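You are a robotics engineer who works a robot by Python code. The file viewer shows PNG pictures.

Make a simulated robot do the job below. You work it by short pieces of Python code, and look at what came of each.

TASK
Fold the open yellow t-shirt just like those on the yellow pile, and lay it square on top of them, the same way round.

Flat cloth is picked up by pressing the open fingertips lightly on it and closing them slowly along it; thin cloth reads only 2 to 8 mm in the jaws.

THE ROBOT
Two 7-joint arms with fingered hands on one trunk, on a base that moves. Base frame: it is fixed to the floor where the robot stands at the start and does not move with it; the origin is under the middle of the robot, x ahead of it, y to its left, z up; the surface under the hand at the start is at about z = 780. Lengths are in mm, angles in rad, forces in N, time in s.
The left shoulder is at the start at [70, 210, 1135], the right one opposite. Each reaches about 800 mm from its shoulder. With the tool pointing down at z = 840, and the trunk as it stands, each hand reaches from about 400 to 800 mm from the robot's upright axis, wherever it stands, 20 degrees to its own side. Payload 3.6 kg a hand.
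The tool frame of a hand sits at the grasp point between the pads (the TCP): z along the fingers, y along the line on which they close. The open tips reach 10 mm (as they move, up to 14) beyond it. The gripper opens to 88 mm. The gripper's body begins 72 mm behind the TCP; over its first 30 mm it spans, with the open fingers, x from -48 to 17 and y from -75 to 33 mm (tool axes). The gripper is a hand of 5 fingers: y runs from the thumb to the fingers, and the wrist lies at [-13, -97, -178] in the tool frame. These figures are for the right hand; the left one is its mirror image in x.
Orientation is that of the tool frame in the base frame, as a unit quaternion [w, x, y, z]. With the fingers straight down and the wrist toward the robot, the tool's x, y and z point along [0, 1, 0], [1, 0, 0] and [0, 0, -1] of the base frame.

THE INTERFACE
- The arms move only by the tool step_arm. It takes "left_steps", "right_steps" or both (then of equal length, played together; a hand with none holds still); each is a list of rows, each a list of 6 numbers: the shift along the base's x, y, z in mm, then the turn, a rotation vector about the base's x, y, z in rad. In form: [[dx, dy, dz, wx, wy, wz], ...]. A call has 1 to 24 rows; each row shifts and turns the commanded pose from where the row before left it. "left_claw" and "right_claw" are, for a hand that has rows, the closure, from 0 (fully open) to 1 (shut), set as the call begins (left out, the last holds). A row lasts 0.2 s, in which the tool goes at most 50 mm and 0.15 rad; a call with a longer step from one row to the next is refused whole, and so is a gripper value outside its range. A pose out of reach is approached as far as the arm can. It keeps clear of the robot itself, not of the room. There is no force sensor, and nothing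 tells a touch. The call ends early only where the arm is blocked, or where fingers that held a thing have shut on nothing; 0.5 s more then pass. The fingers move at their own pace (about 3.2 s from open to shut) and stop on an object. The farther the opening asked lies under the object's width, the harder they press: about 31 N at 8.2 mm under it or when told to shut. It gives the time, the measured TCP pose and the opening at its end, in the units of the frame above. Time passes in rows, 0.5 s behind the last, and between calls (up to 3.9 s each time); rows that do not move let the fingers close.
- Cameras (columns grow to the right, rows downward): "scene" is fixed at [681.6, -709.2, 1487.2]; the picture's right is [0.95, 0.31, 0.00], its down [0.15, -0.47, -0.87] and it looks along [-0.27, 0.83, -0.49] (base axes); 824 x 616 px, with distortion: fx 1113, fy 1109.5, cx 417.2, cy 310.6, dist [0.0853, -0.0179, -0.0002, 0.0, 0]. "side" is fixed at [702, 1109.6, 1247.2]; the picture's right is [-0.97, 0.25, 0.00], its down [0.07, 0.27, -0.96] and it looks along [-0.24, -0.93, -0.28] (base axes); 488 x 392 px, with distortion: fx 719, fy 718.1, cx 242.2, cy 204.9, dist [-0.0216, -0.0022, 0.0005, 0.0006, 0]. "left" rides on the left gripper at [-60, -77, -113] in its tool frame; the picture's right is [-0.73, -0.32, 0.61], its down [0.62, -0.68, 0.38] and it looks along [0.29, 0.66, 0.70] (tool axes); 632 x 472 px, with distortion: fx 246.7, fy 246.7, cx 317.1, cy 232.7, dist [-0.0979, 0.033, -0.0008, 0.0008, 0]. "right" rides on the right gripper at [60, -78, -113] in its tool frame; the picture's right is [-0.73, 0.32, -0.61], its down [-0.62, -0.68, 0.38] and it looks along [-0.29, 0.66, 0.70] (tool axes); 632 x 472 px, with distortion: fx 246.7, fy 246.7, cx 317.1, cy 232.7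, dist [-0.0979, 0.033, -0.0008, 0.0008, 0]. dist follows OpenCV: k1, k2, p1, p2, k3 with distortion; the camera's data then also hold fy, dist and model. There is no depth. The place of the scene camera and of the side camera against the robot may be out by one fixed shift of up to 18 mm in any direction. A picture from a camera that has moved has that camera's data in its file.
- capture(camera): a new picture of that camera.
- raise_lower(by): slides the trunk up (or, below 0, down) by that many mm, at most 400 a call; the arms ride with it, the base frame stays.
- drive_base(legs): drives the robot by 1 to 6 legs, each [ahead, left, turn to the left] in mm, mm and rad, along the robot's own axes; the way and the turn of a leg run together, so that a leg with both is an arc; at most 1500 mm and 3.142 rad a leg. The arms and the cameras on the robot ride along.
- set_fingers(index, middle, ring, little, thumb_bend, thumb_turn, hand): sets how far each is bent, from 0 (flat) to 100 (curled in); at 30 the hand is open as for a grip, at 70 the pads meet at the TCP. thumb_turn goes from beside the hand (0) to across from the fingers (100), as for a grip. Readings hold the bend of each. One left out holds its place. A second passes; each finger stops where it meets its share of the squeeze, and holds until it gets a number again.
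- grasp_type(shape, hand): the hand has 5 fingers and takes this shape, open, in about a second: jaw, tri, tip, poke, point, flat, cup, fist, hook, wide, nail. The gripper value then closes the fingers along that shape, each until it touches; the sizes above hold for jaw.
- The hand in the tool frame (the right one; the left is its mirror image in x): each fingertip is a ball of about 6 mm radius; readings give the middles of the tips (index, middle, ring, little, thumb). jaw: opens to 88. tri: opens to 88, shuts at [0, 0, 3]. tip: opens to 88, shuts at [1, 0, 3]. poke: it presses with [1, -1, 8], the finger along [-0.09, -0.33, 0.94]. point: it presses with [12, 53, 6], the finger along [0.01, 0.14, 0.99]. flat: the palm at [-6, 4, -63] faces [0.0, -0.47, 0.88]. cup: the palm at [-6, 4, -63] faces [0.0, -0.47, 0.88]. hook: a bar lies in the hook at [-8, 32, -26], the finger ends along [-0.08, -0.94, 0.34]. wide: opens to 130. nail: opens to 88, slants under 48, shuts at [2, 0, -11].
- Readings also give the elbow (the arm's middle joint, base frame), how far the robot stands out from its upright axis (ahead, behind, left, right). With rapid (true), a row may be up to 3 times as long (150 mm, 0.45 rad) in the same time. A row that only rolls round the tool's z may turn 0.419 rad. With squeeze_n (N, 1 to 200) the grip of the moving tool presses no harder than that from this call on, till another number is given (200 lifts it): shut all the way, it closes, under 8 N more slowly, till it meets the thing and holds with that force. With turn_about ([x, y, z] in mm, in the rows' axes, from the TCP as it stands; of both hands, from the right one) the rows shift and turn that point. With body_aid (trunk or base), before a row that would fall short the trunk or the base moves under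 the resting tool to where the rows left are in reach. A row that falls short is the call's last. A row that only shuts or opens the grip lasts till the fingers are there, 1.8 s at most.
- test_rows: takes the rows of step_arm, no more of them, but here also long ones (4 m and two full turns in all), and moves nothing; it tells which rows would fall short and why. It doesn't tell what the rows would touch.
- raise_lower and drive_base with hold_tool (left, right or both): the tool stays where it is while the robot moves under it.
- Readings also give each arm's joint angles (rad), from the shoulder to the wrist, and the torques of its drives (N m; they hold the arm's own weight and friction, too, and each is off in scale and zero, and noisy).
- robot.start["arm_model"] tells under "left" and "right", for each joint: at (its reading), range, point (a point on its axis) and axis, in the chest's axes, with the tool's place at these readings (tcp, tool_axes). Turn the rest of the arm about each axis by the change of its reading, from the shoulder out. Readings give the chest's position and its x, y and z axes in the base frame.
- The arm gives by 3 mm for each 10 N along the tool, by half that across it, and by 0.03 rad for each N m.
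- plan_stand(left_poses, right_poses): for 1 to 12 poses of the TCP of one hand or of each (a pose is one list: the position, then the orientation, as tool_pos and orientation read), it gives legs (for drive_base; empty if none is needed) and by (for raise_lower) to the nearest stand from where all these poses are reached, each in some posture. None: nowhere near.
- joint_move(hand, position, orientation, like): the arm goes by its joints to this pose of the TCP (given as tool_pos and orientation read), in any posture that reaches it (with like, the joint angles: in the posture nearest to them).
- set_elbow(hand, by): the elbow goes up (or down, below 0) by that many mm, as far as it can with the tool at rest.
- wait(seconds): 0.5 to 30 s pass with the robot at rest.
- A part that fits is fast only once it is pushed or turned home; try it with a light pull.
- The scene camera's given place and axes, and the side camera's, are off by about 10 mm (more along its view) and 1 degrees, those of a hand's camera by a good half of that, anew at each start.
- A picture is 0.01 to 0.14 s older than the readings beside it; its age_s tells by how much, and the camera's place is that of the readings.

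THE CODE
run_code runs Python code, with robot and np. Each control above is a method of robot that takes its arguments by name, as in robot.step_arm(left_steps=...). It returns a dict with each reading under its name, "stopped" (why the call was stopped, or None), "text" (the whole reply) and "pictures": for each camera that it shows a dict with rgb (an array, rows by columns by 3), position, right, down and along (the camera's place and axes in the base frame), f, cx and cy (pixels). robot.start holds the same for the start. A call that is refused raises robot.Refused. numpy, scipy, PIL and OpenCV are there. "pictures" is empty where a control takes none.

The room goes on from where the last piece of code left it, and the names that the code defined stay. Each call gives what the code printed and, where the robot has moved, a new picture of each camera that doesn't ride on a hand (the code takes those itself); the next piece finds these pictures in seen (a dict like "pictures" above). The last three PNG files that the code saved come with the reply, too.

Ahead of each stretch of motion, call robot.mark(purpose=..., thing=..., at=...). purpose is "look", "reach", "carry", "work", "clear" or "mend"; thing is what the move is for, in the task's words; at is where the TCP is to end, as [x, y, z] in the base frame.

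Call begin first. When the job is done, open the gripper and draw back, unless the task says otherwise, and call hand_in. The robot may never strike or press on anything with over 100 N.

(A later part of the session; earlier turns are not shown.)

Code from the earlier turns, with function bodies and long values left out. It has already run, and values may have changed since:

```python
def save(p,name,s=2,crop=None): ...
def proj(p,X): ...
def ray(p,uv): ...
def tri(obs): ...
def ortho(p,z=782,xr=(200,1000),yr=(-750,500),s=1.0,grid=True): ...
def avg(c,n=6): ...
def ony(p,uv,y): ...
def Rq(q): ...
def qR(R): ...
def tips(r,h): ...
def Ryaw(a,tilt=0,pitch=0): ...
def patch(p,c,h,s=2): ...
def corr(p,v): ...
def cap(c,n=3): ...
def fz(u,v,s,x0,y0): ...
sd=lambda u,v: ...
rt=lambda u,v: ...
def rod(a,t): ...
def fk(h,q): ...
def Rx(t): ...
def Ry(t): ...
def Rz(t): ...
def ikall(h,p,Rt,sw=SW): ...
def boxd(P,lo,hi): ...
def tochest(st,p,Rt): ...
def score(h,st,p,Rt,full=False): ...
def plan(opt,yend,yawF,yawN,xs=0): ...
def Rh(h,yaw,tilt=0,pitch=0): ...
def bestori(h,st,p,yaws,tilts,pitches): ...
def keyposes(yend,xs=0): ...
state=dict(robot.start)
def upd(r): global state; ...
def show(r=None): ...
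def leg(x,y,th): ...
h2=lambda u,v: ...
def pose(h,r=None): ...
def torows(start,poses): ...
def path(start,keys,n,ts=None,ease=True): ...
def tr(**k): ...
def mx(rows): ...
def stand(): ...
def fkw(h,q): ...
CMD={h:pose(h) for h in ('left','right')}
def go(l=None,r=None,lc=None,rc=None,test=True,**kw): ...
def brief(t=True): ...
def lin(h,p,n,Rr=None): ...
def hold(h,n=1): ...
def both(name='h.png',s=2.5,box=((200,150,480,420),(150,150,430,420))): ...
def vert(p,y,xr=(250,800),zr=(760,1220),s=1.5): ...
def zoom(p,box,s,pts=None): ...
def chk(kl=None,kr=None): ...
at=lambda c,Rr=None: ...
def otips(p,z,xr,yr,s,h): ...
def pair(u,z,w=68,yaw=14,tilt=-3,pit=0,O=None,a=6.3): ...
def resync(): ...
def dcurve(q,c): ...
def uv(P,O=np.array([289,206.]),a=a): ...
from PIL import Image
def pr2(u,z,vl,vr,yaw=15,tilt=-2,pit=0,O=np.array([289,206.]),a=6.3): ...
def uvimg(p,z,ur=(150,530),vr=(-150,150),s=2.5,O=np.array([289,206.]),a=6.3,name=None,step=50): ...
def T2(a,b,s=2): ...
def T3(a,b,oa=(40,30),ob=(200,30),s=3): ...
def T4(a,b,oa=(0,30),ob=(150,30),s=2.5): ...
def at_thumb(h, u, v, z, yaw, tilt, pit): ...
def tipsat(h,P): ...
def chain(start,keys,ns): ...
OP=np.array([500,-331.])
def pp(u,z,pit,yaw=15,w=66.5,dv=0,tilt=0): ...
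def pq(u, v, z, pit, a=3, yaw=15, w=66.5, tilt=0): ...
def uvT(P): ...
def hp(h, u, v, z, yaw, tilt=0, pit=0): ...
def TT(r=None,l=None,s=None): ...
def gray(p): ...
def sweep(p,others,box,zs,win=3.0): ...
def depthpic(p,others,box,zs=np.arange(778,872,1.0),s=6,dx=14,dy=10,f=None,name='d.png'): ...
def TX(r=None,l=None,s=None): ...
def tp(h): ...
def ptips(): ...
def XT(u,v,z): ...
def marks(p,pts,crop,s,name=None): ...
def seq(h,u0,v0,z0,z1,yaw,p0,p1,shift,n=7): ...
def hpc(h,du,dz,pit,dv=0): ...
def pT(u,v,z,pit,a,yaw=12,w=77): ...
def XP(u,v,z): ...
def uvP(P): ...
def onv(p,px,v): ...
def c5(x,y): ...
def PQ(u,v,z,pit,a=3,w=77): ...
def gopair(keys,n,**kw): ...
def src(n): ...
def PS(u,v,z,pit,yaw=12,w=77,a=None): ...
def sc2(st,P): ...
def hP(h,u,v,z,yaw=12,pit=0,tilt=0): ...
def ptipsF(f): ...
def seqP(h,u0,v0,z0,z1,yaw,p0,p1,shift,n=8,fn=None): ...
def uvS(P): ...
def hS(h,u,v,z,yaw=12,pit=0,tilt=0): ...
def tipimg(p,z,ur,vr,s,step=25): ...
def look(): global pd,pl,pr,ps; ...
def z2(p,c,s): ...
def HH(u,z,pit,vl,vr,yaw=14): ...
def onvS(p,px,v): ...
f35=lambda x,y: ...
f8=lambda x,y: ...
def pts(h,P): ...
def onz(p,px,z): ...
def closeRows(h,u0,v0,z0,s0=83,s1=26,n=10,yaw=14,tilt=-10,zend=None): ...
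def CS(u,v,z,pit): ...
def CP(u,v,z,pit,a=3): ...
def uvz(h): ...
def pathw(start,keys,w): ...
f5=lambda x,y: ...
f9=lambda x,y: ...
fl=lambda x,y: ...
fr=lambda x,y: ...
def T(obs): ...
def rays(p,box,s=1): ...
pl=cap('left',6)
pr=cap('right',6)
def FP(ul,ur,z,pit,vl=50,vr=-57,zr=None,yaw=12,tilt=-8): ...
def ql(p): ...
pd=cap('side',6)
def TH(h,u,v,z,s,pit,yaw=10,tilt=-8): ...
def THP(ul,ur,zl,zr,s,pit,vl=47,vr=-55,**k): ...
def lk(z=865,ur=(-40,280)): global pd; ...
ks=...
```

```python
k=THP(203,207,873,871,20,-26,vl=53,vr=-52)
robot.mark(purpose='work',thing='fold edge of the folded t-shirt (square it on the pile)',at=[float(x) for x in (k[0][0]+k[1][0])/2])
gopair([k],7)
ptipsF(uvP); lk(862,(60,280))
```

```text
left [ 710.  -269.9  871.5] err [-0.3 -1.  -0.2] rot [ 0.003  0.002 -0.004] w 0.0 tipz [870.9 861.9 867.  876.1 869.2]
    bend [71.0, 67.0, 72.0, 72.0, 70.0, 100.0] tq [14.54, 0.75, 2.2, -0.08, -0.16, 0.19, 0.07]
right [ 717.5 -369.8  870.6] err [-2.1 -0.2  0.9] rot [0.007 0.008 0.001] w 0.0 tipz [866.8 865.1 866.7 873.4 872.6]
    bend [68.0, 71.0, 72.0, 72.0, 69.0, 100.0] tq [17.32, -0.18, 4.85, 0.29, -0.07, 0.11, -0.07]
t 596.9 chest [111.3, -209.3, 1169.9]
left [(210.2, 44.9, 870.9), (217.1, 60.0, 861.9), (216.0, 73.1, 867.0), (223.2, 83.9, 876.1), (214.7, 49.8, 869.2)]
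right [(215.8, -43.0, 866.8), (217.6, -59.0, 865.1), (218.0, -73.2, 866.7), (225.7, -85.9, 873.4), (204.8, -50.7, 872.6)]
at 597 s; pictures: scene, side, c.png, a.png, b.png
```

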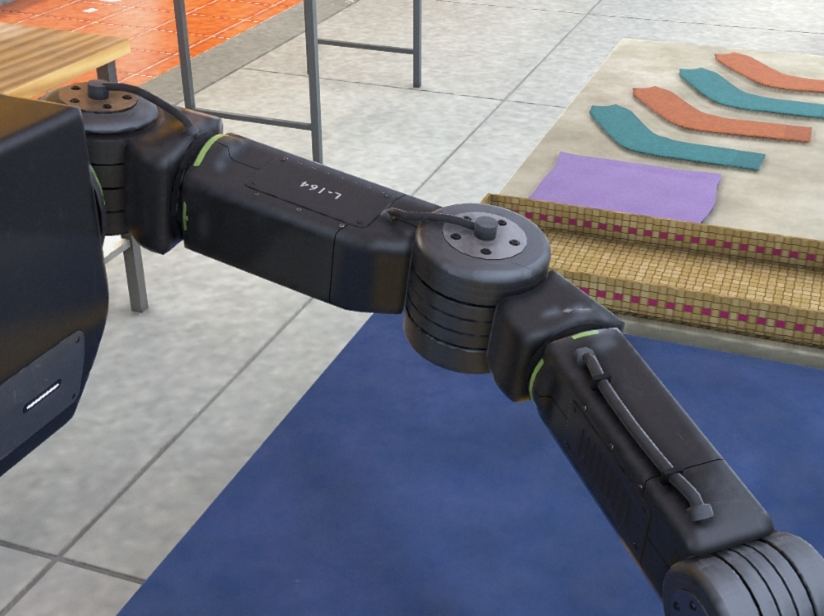

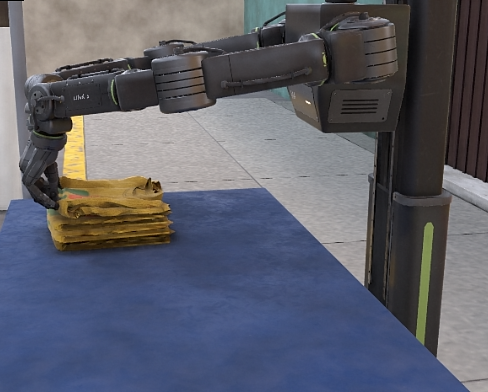

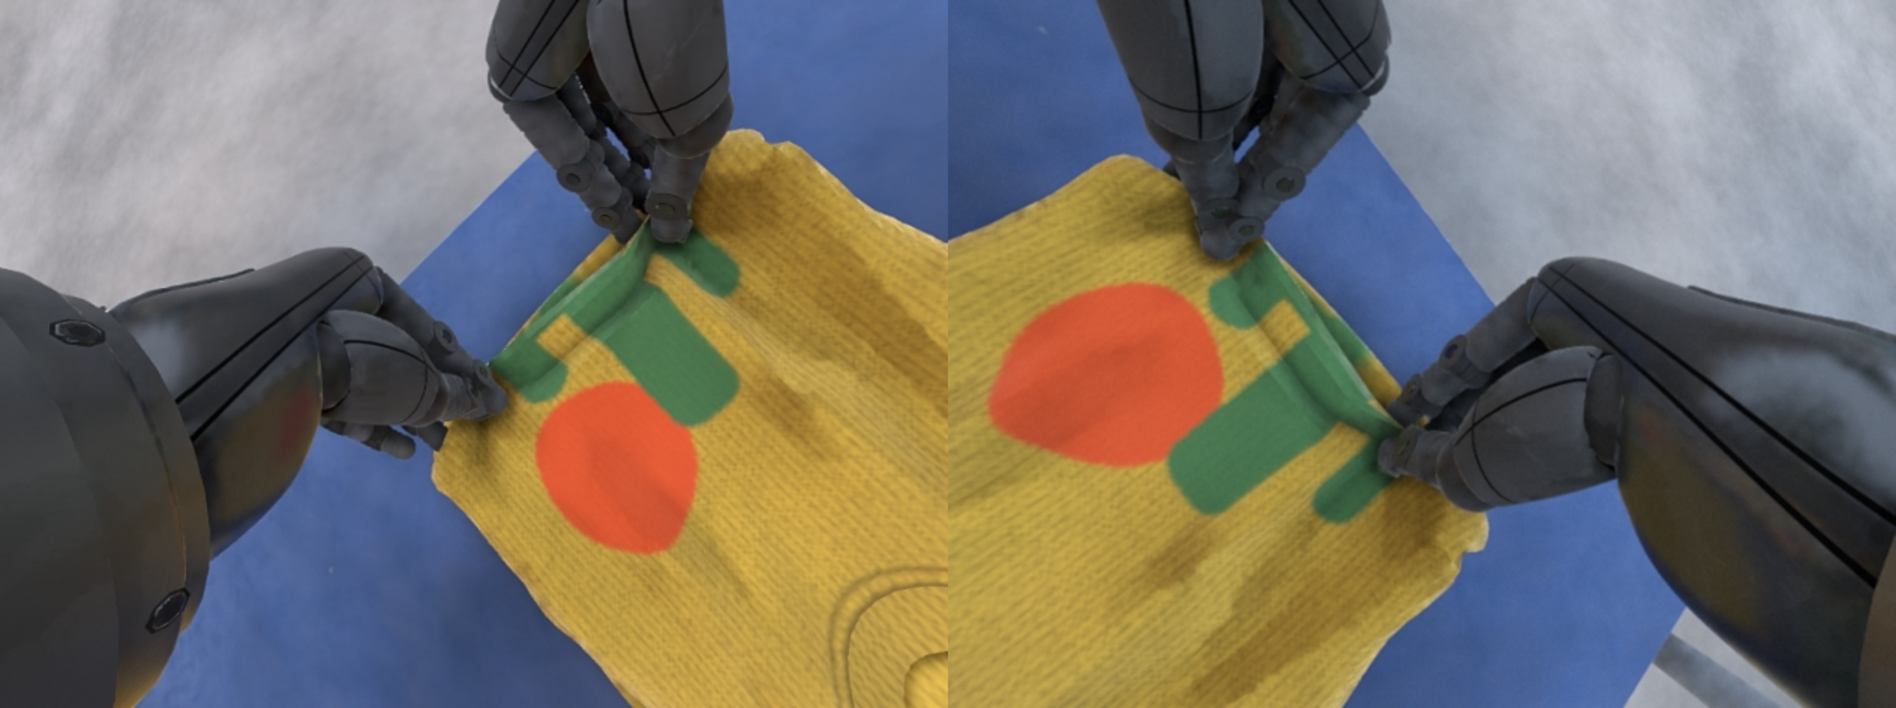

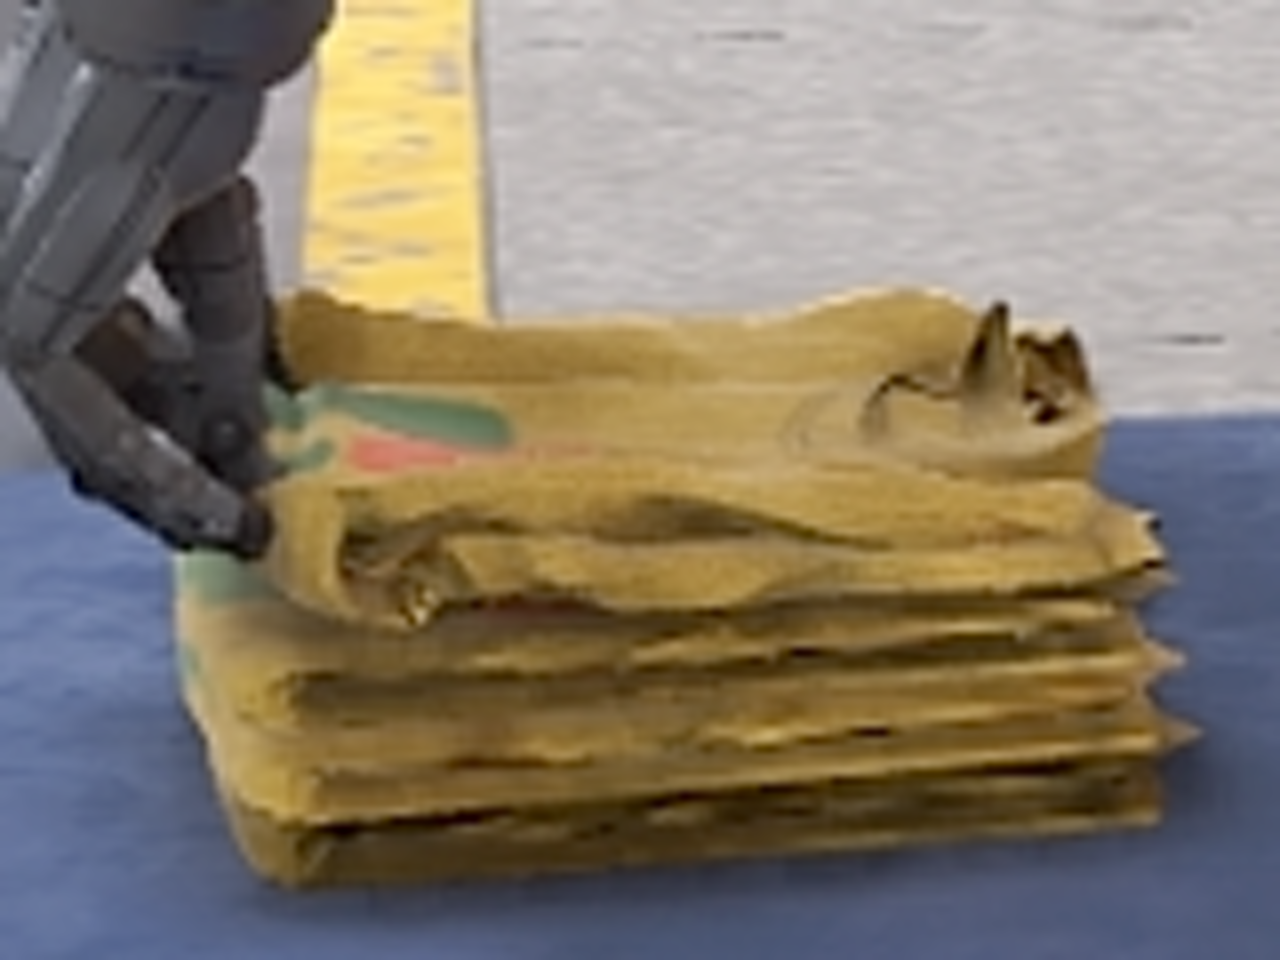

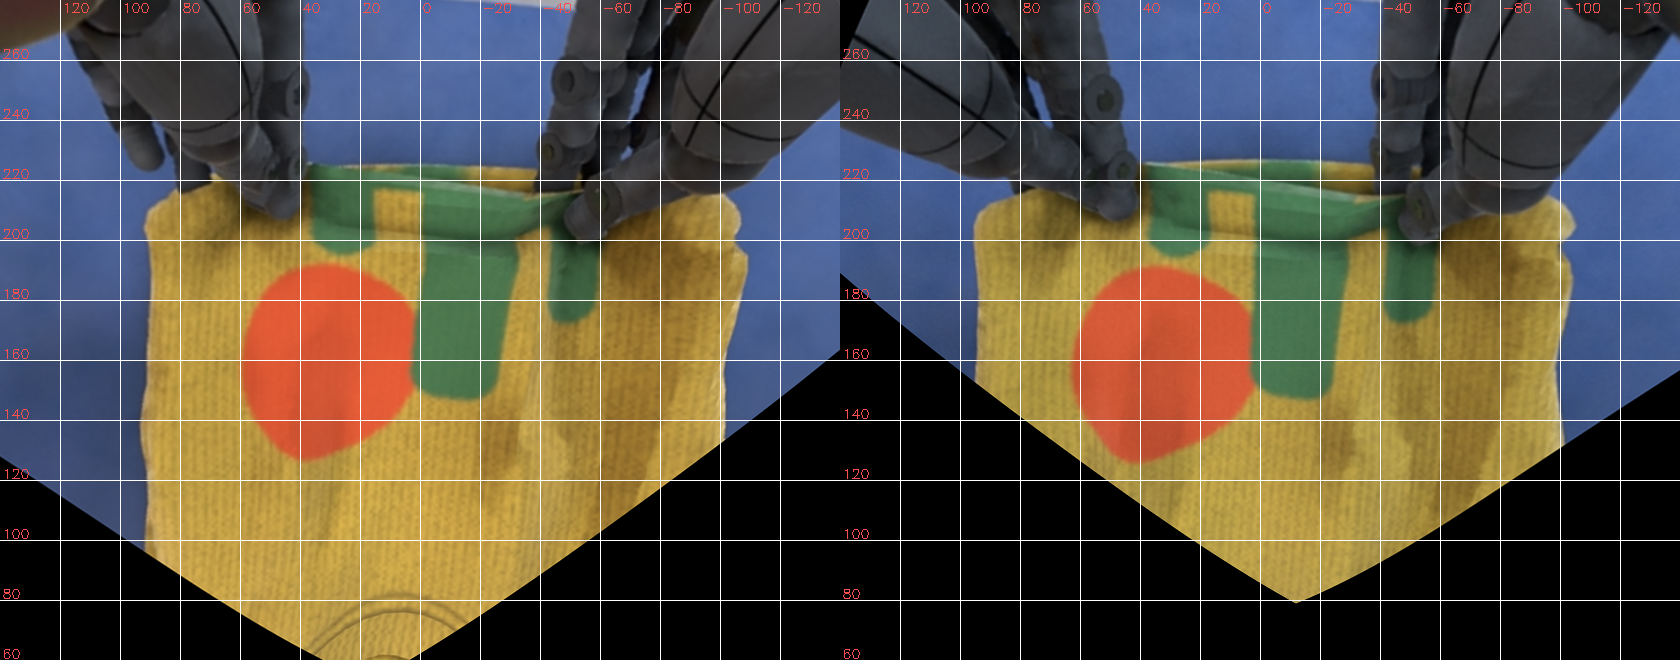

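```python
k=THP(207,217,868,866,20,-22,vl=55,vr=-51)
robot.mark(purpose='work',thing='fold edge of the folded t-shirt (square it on the pile)',at=[float(x) for x in (k[0][0]+k[1][0])/2])
gopair([k],5)
ptipsF(uvP); lk(862,(60,280))
```

```text
left [ 713.6 -267.6  867.6] err [-0.7 -1.   0.2] rot [-0.     0.004  0.003] w 0.0 tipz [866.9 858.1 863.  872.3 865.5]
    bend [71.0, 67.0, 72.0, 72.0, 70.0, 100.0] tq [13.95, 0.38, 2.43, 0.2, -0.17, 0.04, 0.03]
right [ 727.7 -368.6  865.9] err [-1.9 -0.5  0.5] rot [0.007 0.01  0.003] w 0.0 tipz [862.2 860.4 860.7 868.9 867.2]
    bend [67.0, 71.0, 72.0, 72.0, 69.0, 100.0] tq [17.24, 1.48, 4.95, 0.4, -0.22, 0.19, -0.11]
t 599.0 chest [111.2, -209.3, 1169.6]
left [(214.0, 46.9, 866.9), (221.3, 62.1, 858.1), (219.6, 75.1, 863.0), (226.0, 86.2, 872.3), (218.6, 51.9, 865.5)]
right [(226.3, -42.3, 862.2), (228.2, -58.3, 860.4), (229.1, -73.0, 860.7), (235.5, -85.3, 868.9), (215.0, -50.0, 867.2)]
at 602 s; pictures: scene, side, c.png, a.png, b.png
```

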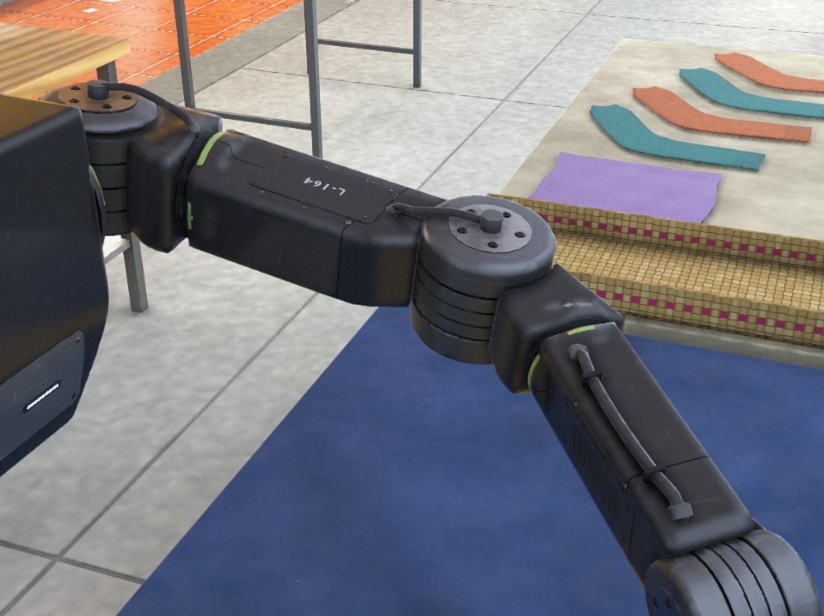

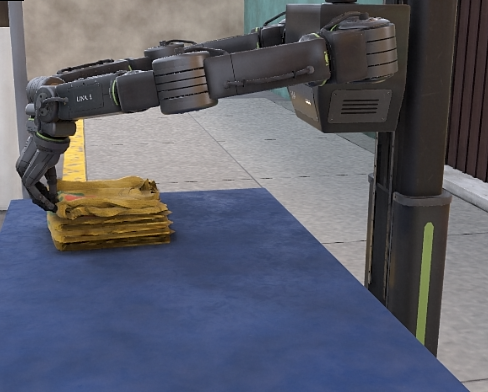

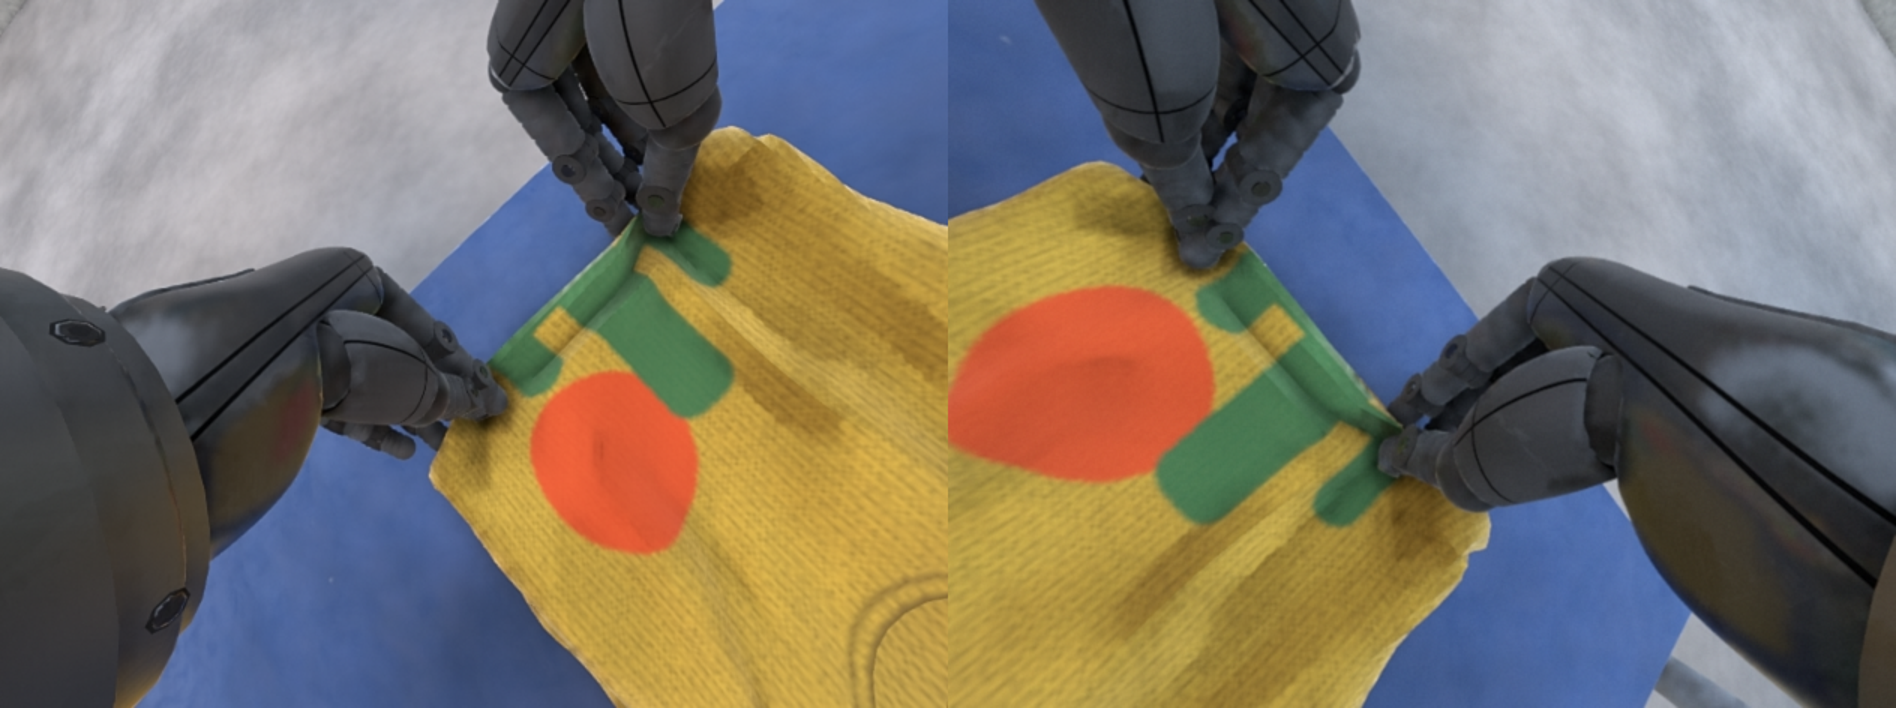

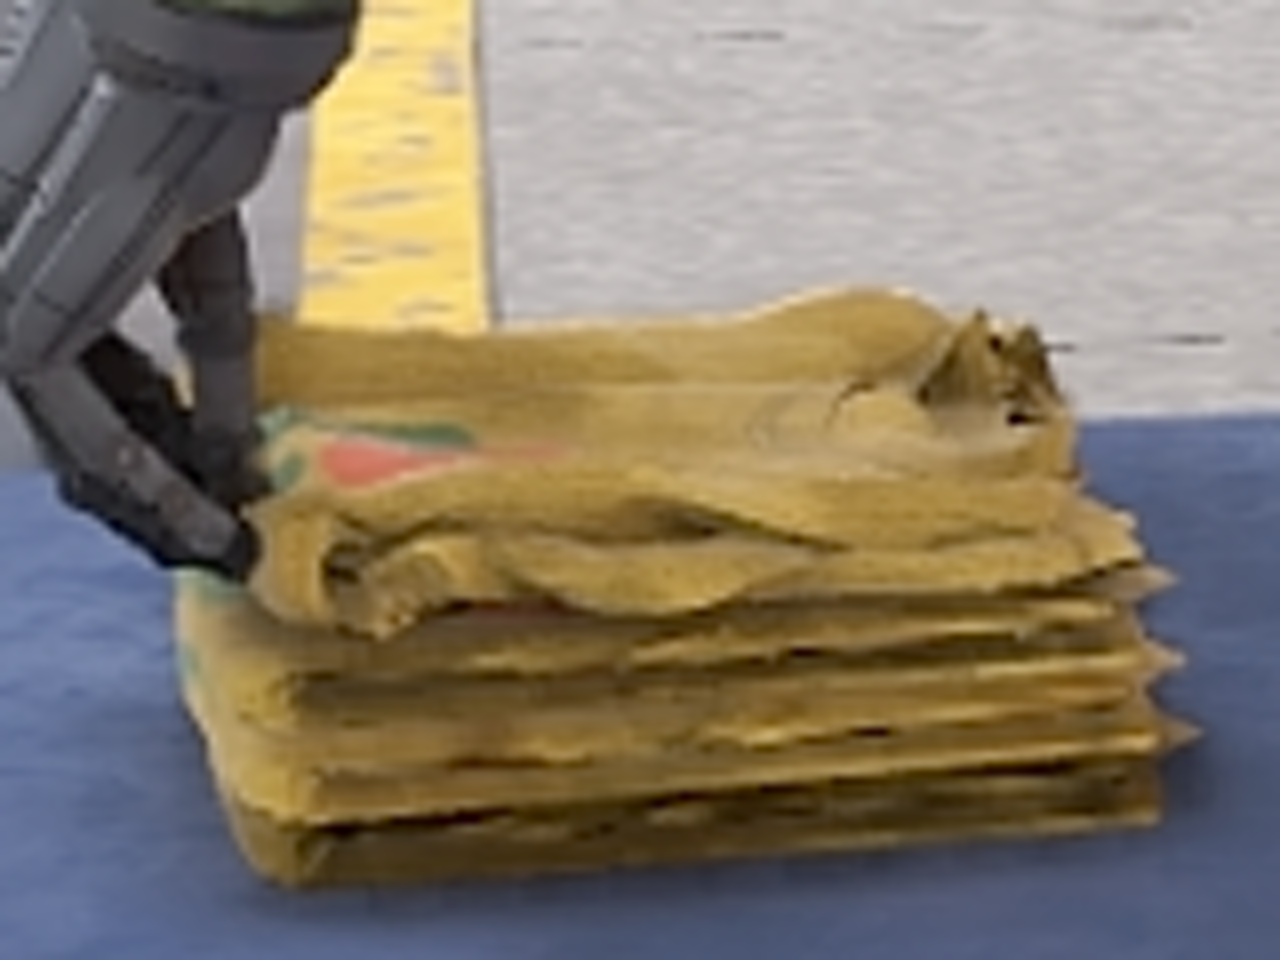

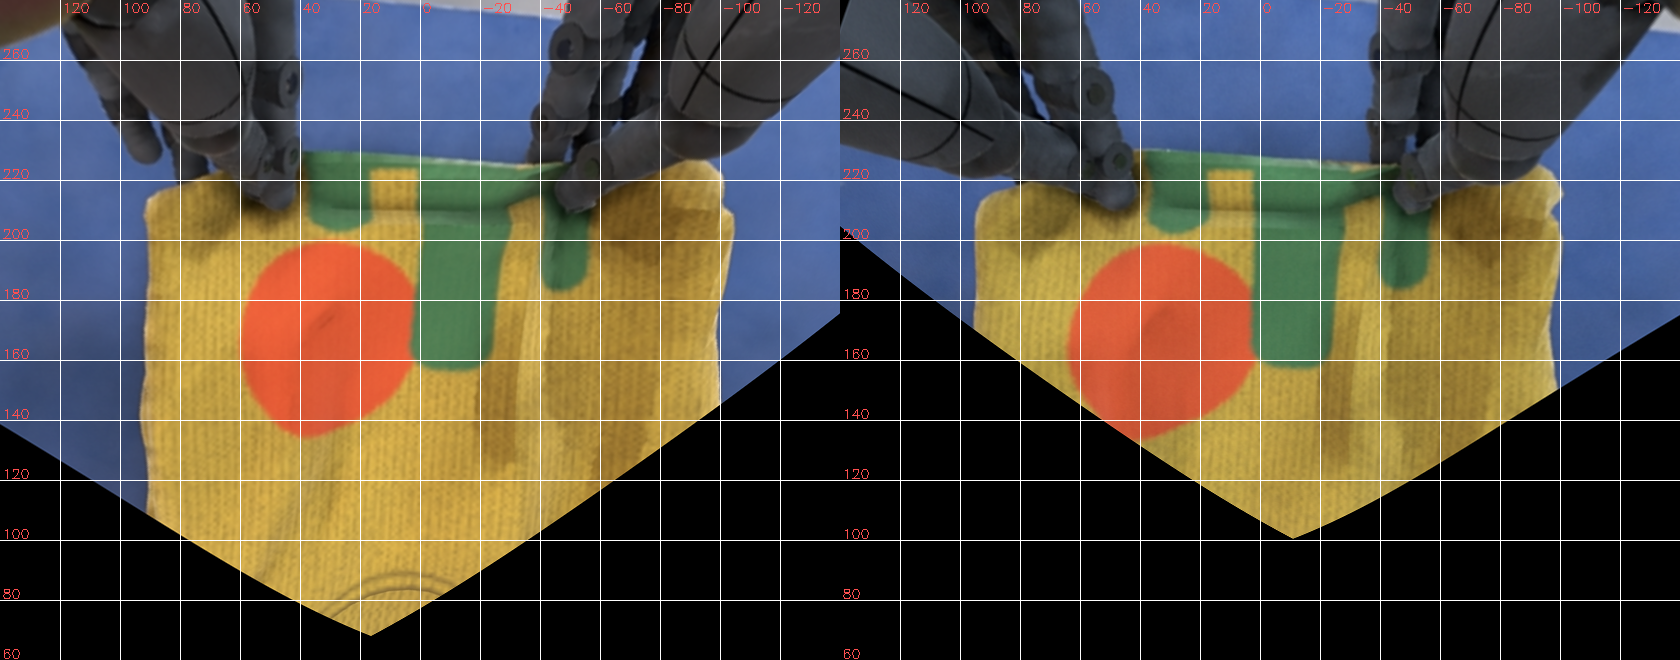

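```python
kend=FP(85,85,935,-10,vl=52,vr=-52)
robot.mark(purpose='clear',thing='fold edge of the folded t-shirt',at=[float(x) for x in (kend[0][0]+kend[1][0])/2])
ks=[THP(207-d,217-d,868+z,866+z,s,-22,vl=55,vr=-51) for s,z,d in [(24,0,0),(29,1,0),(34,2,0),(40,4,0),(46,8,0),(46,16,0)]]
k2=THP(203,210,915,913,46,-19,vl=55,vr=-51)
L=[k[0] for k in ks]+path(ks[-1][0],[k2[0],kend[0]],10); R_=[k[1] for k in ks]+path(ks[-1][1],[k2[1],kend[1]],10)
go(L,R_,lc=0.62,rc=0.62)
ptipsF(uvP); lk(862,(-40,260))
```

```text
left [ 581.9 -275.6  935.5] err [-0.3 -1.   0.5] rot [-0.004 -0.004  0.005] w 33.8 tipz [929.3 926.4 928.4 936.  937.8]
    bend [54.0, 55.0, 55.0, 55.0, 54.0, 100.0] tq [11.58, 0.33, 3.67, 0.02, -0.28, 0.2, 0.09]
right [ 586.2 -379.   936.6] err [-1.4 -0.5  1.6] rot [0.    0.005 0.   ] w 34.0 tipz [929.7 928.6 928.8 937.5 939.5]
    bend [55.0, 55.0, 55.0, 55.0, 54.0, 100.0] tq [12.99, -0.26, 6.66, 0.81, -0.2, 0.33, 0.04]
t 606.8 chest [110.3, -209.6, 1168.6]
left [(105.0, 40.8, 929.3), (108.0, 54.0, 926.4), (111.4, 68.7, 928.4), (117.4, 82.3, 936.0), (61.0, 55.9, 937.8)]
right [(104.3, -42.3, 929.7), (106.8, -55.4, 928.6), (110.2, -68.9, 928.8), (116.1, -82.0, 937.5), (61.2, -57.1, 939.5)]
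at 607 s; pictures: scene, side, c.png, a.png, b.png
```

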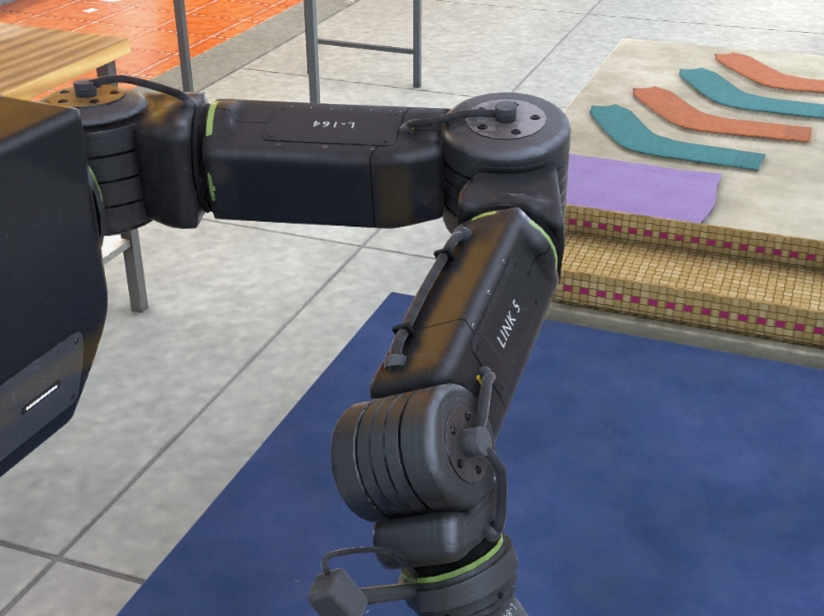

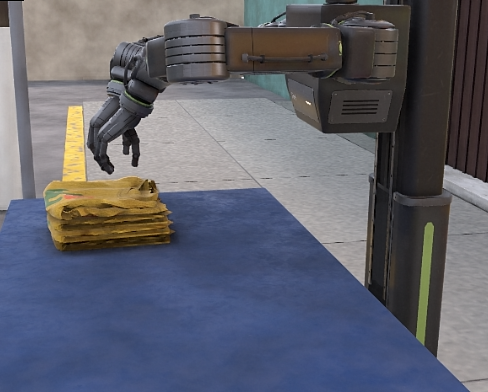

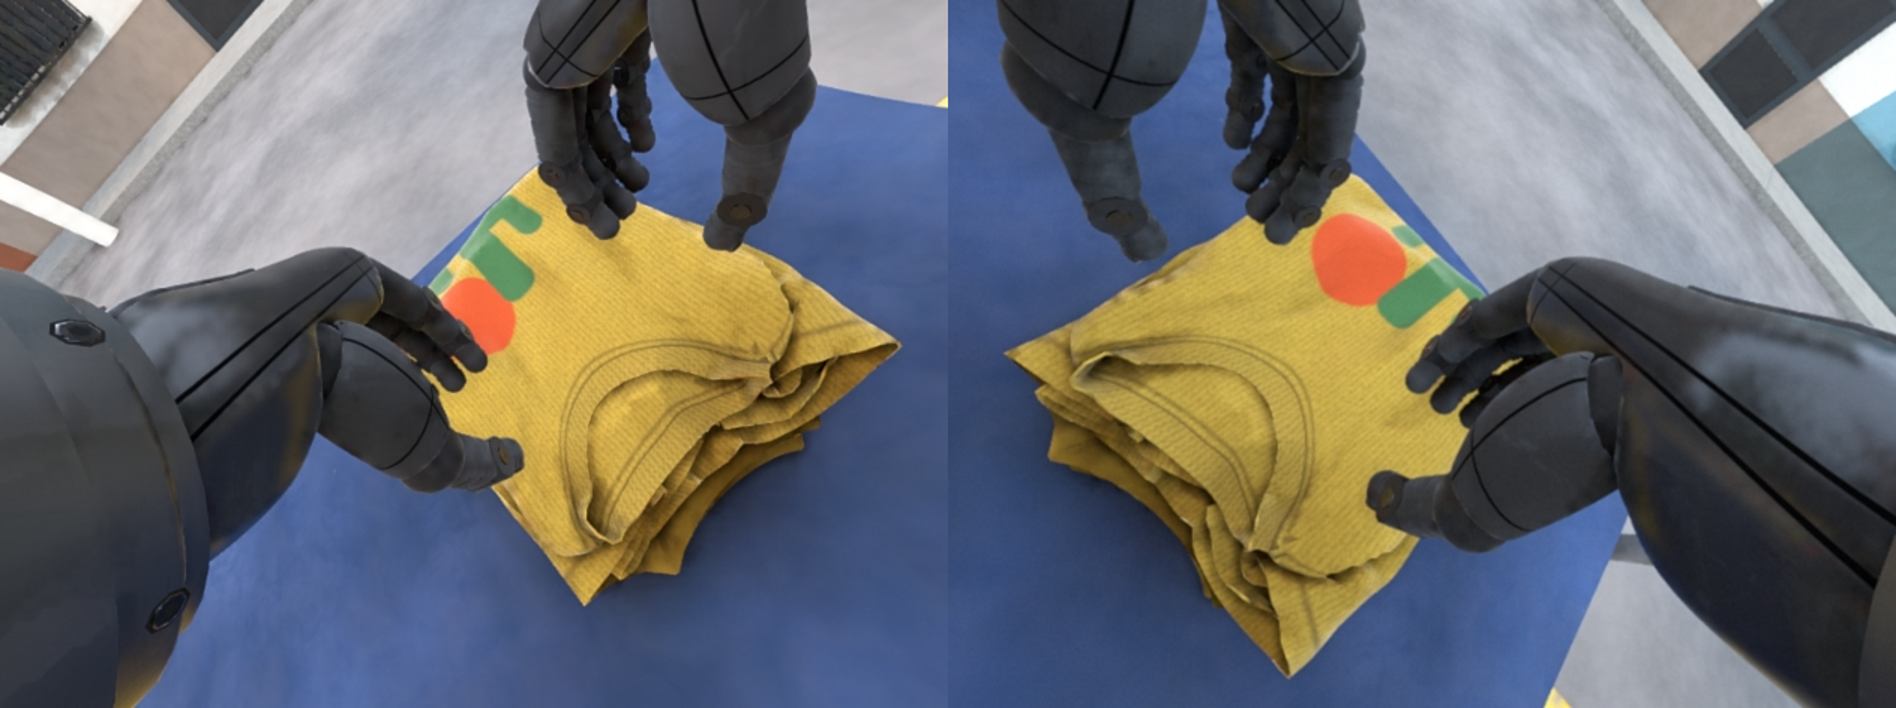

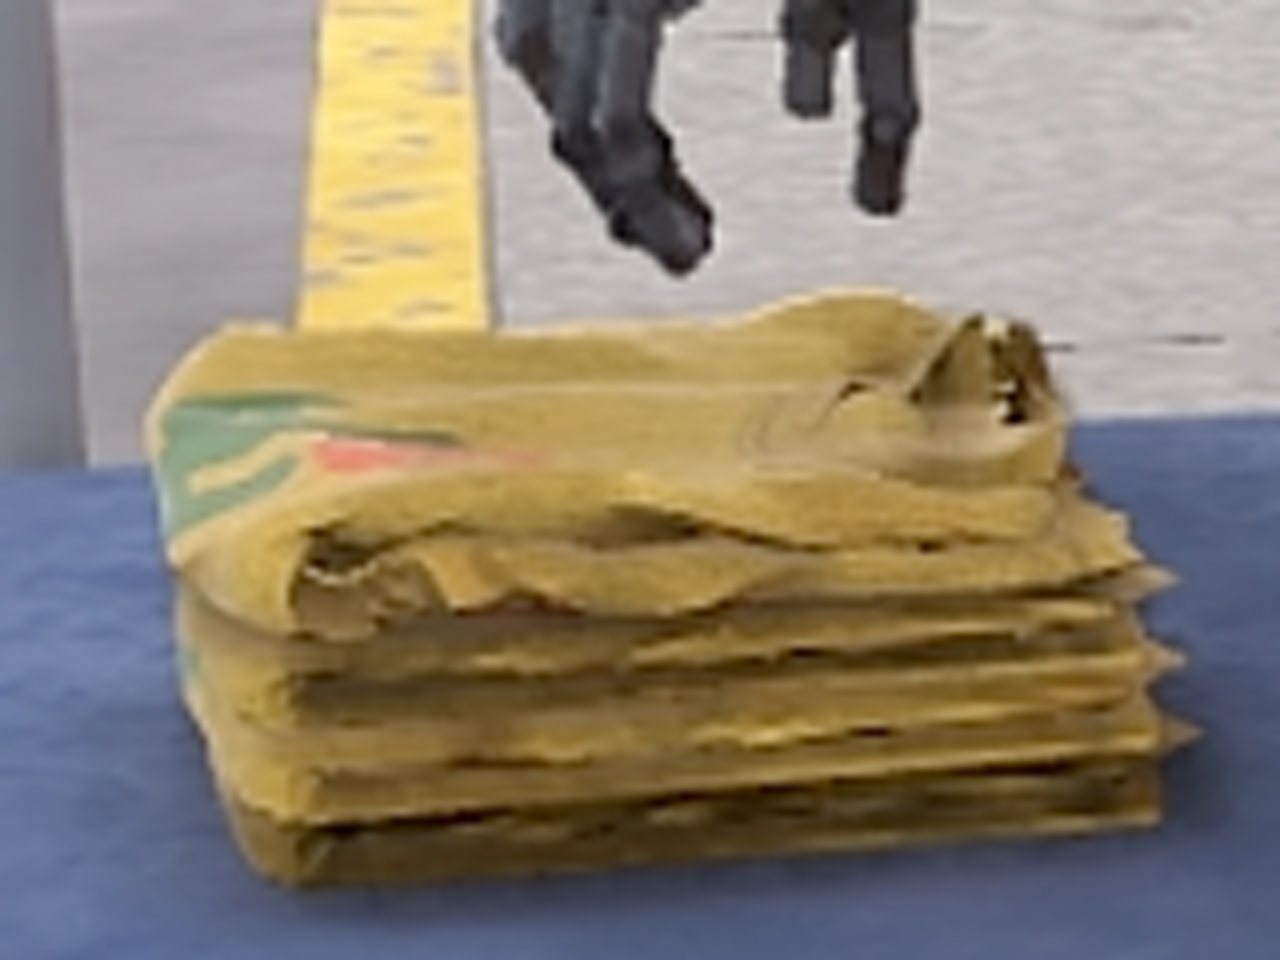

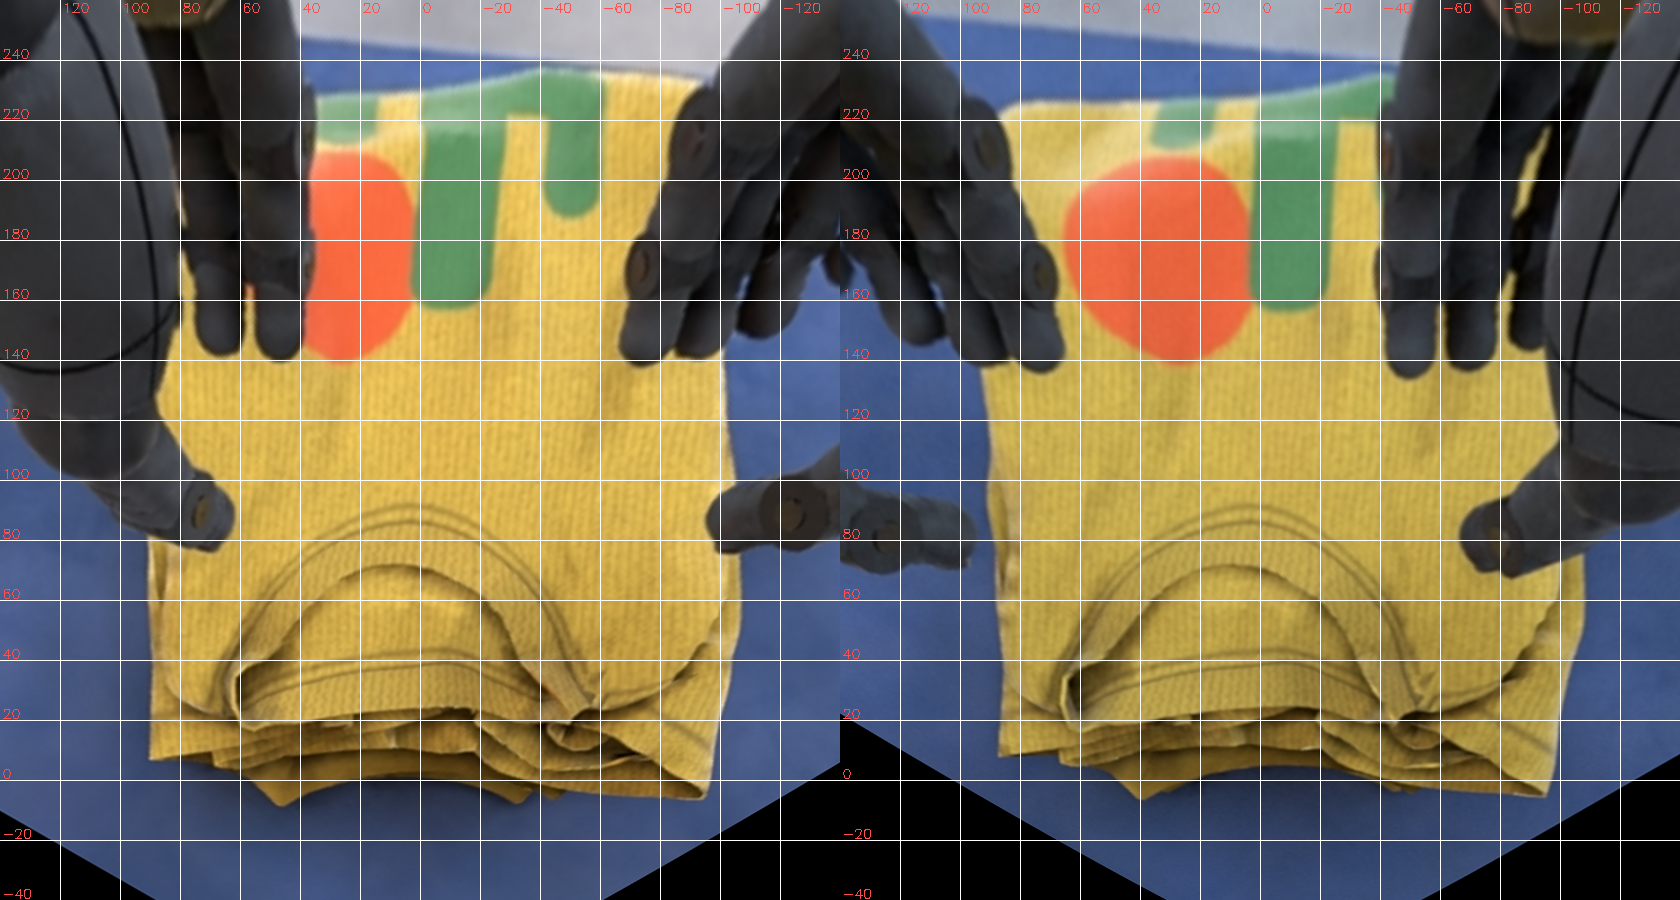

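```python
def FG(h,u,v,z,pit,yaw=8,tilt=-7,s=46):
    "pose with the middle fingertip at pile coordinates (u,v,z)"
    p,Rr=hP(h,u,v,z,yaw,pit,tilt); return (p-Rr@np.array([9 if h=='left' else -9,s/2,3.8]),Rr)
def FGP(ul,ur,zl,zr,pit,vl=61,vr=-63,**k): return (FG('left',ul,vl,zl,pit,**k),FG('right',ur,vr,zr,pit,**k))
k=FGP(54,55,860,860,-16)
print(chk([FGP(74,75,860,860,-16)[0],k[0]],[FGP(74,75,860,860,-16)[1],k[1]]))
robot.mark(purpose='work',thing='folded yellow t-shirt (smooth the top half toward the collar)',at=[float(x) for x in (k[0][0]+k[1][0])/2])
a=FGP(76,77,890,892,-16); b=FGP(74,75,860,860,-16); c=FGP(62,63,860,860,-16)
L=path(CMD['left'],[a[0],b[0]],7)+path(b[0],[c[0]],4); R_=path(CMD['right'],[a[1],b[1]],7)+path(b[1],[c[1]],4)
go(L,R_)
ptipsF(uvP); lk(860,(-40,260))
```

```text
every row is in reach
left [ 536.8 -273.4  871.7] err [-0.3 -0.7  0.7] rot [ 0.001 -0.003  0.   ] w 33.8 tipz [863.1 860.5 862.8 870.2 876.5]
    bend [54.0, 55.0, 55.0, 55.0, 54.0, 100.0] tq [11.25, 0.51, 3.18, 0.65, -0.1, 0.14, 0.07]
right [ 542.  -388.   872.1] err [-2.1 -0.9  1.1] rot [0.005 0.007 0.001] w 34.0 tipz [862.8 861.9 862.2 870.8 877.3]
    bend [55.0, 55.0, 55.0, 55.0, 54.0, 100.0] tq [11.73, 1.81, 6.64, 1.92, 0.0, 0.07, -0.03]
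t 609.4 chest [110.2, -209.6, 1168.6]
left [(59.8, 46.7, 863.1), (61.8, 60.2, 860.5), (64.8, 74.9, 862.8), (70.8, 88.5, 870.2), (16.2, 59.1, 876.5)]
right [(59.4, -50.3, 862.8), (61.1, -63.6, 861.9), (63.7, -77.2, 862.2), (69.8, -90.4, 870.8), (16.8, -62.4, 877.3)]
at 609 s; pictures: scene, side, c.png, a.png, b.png
```

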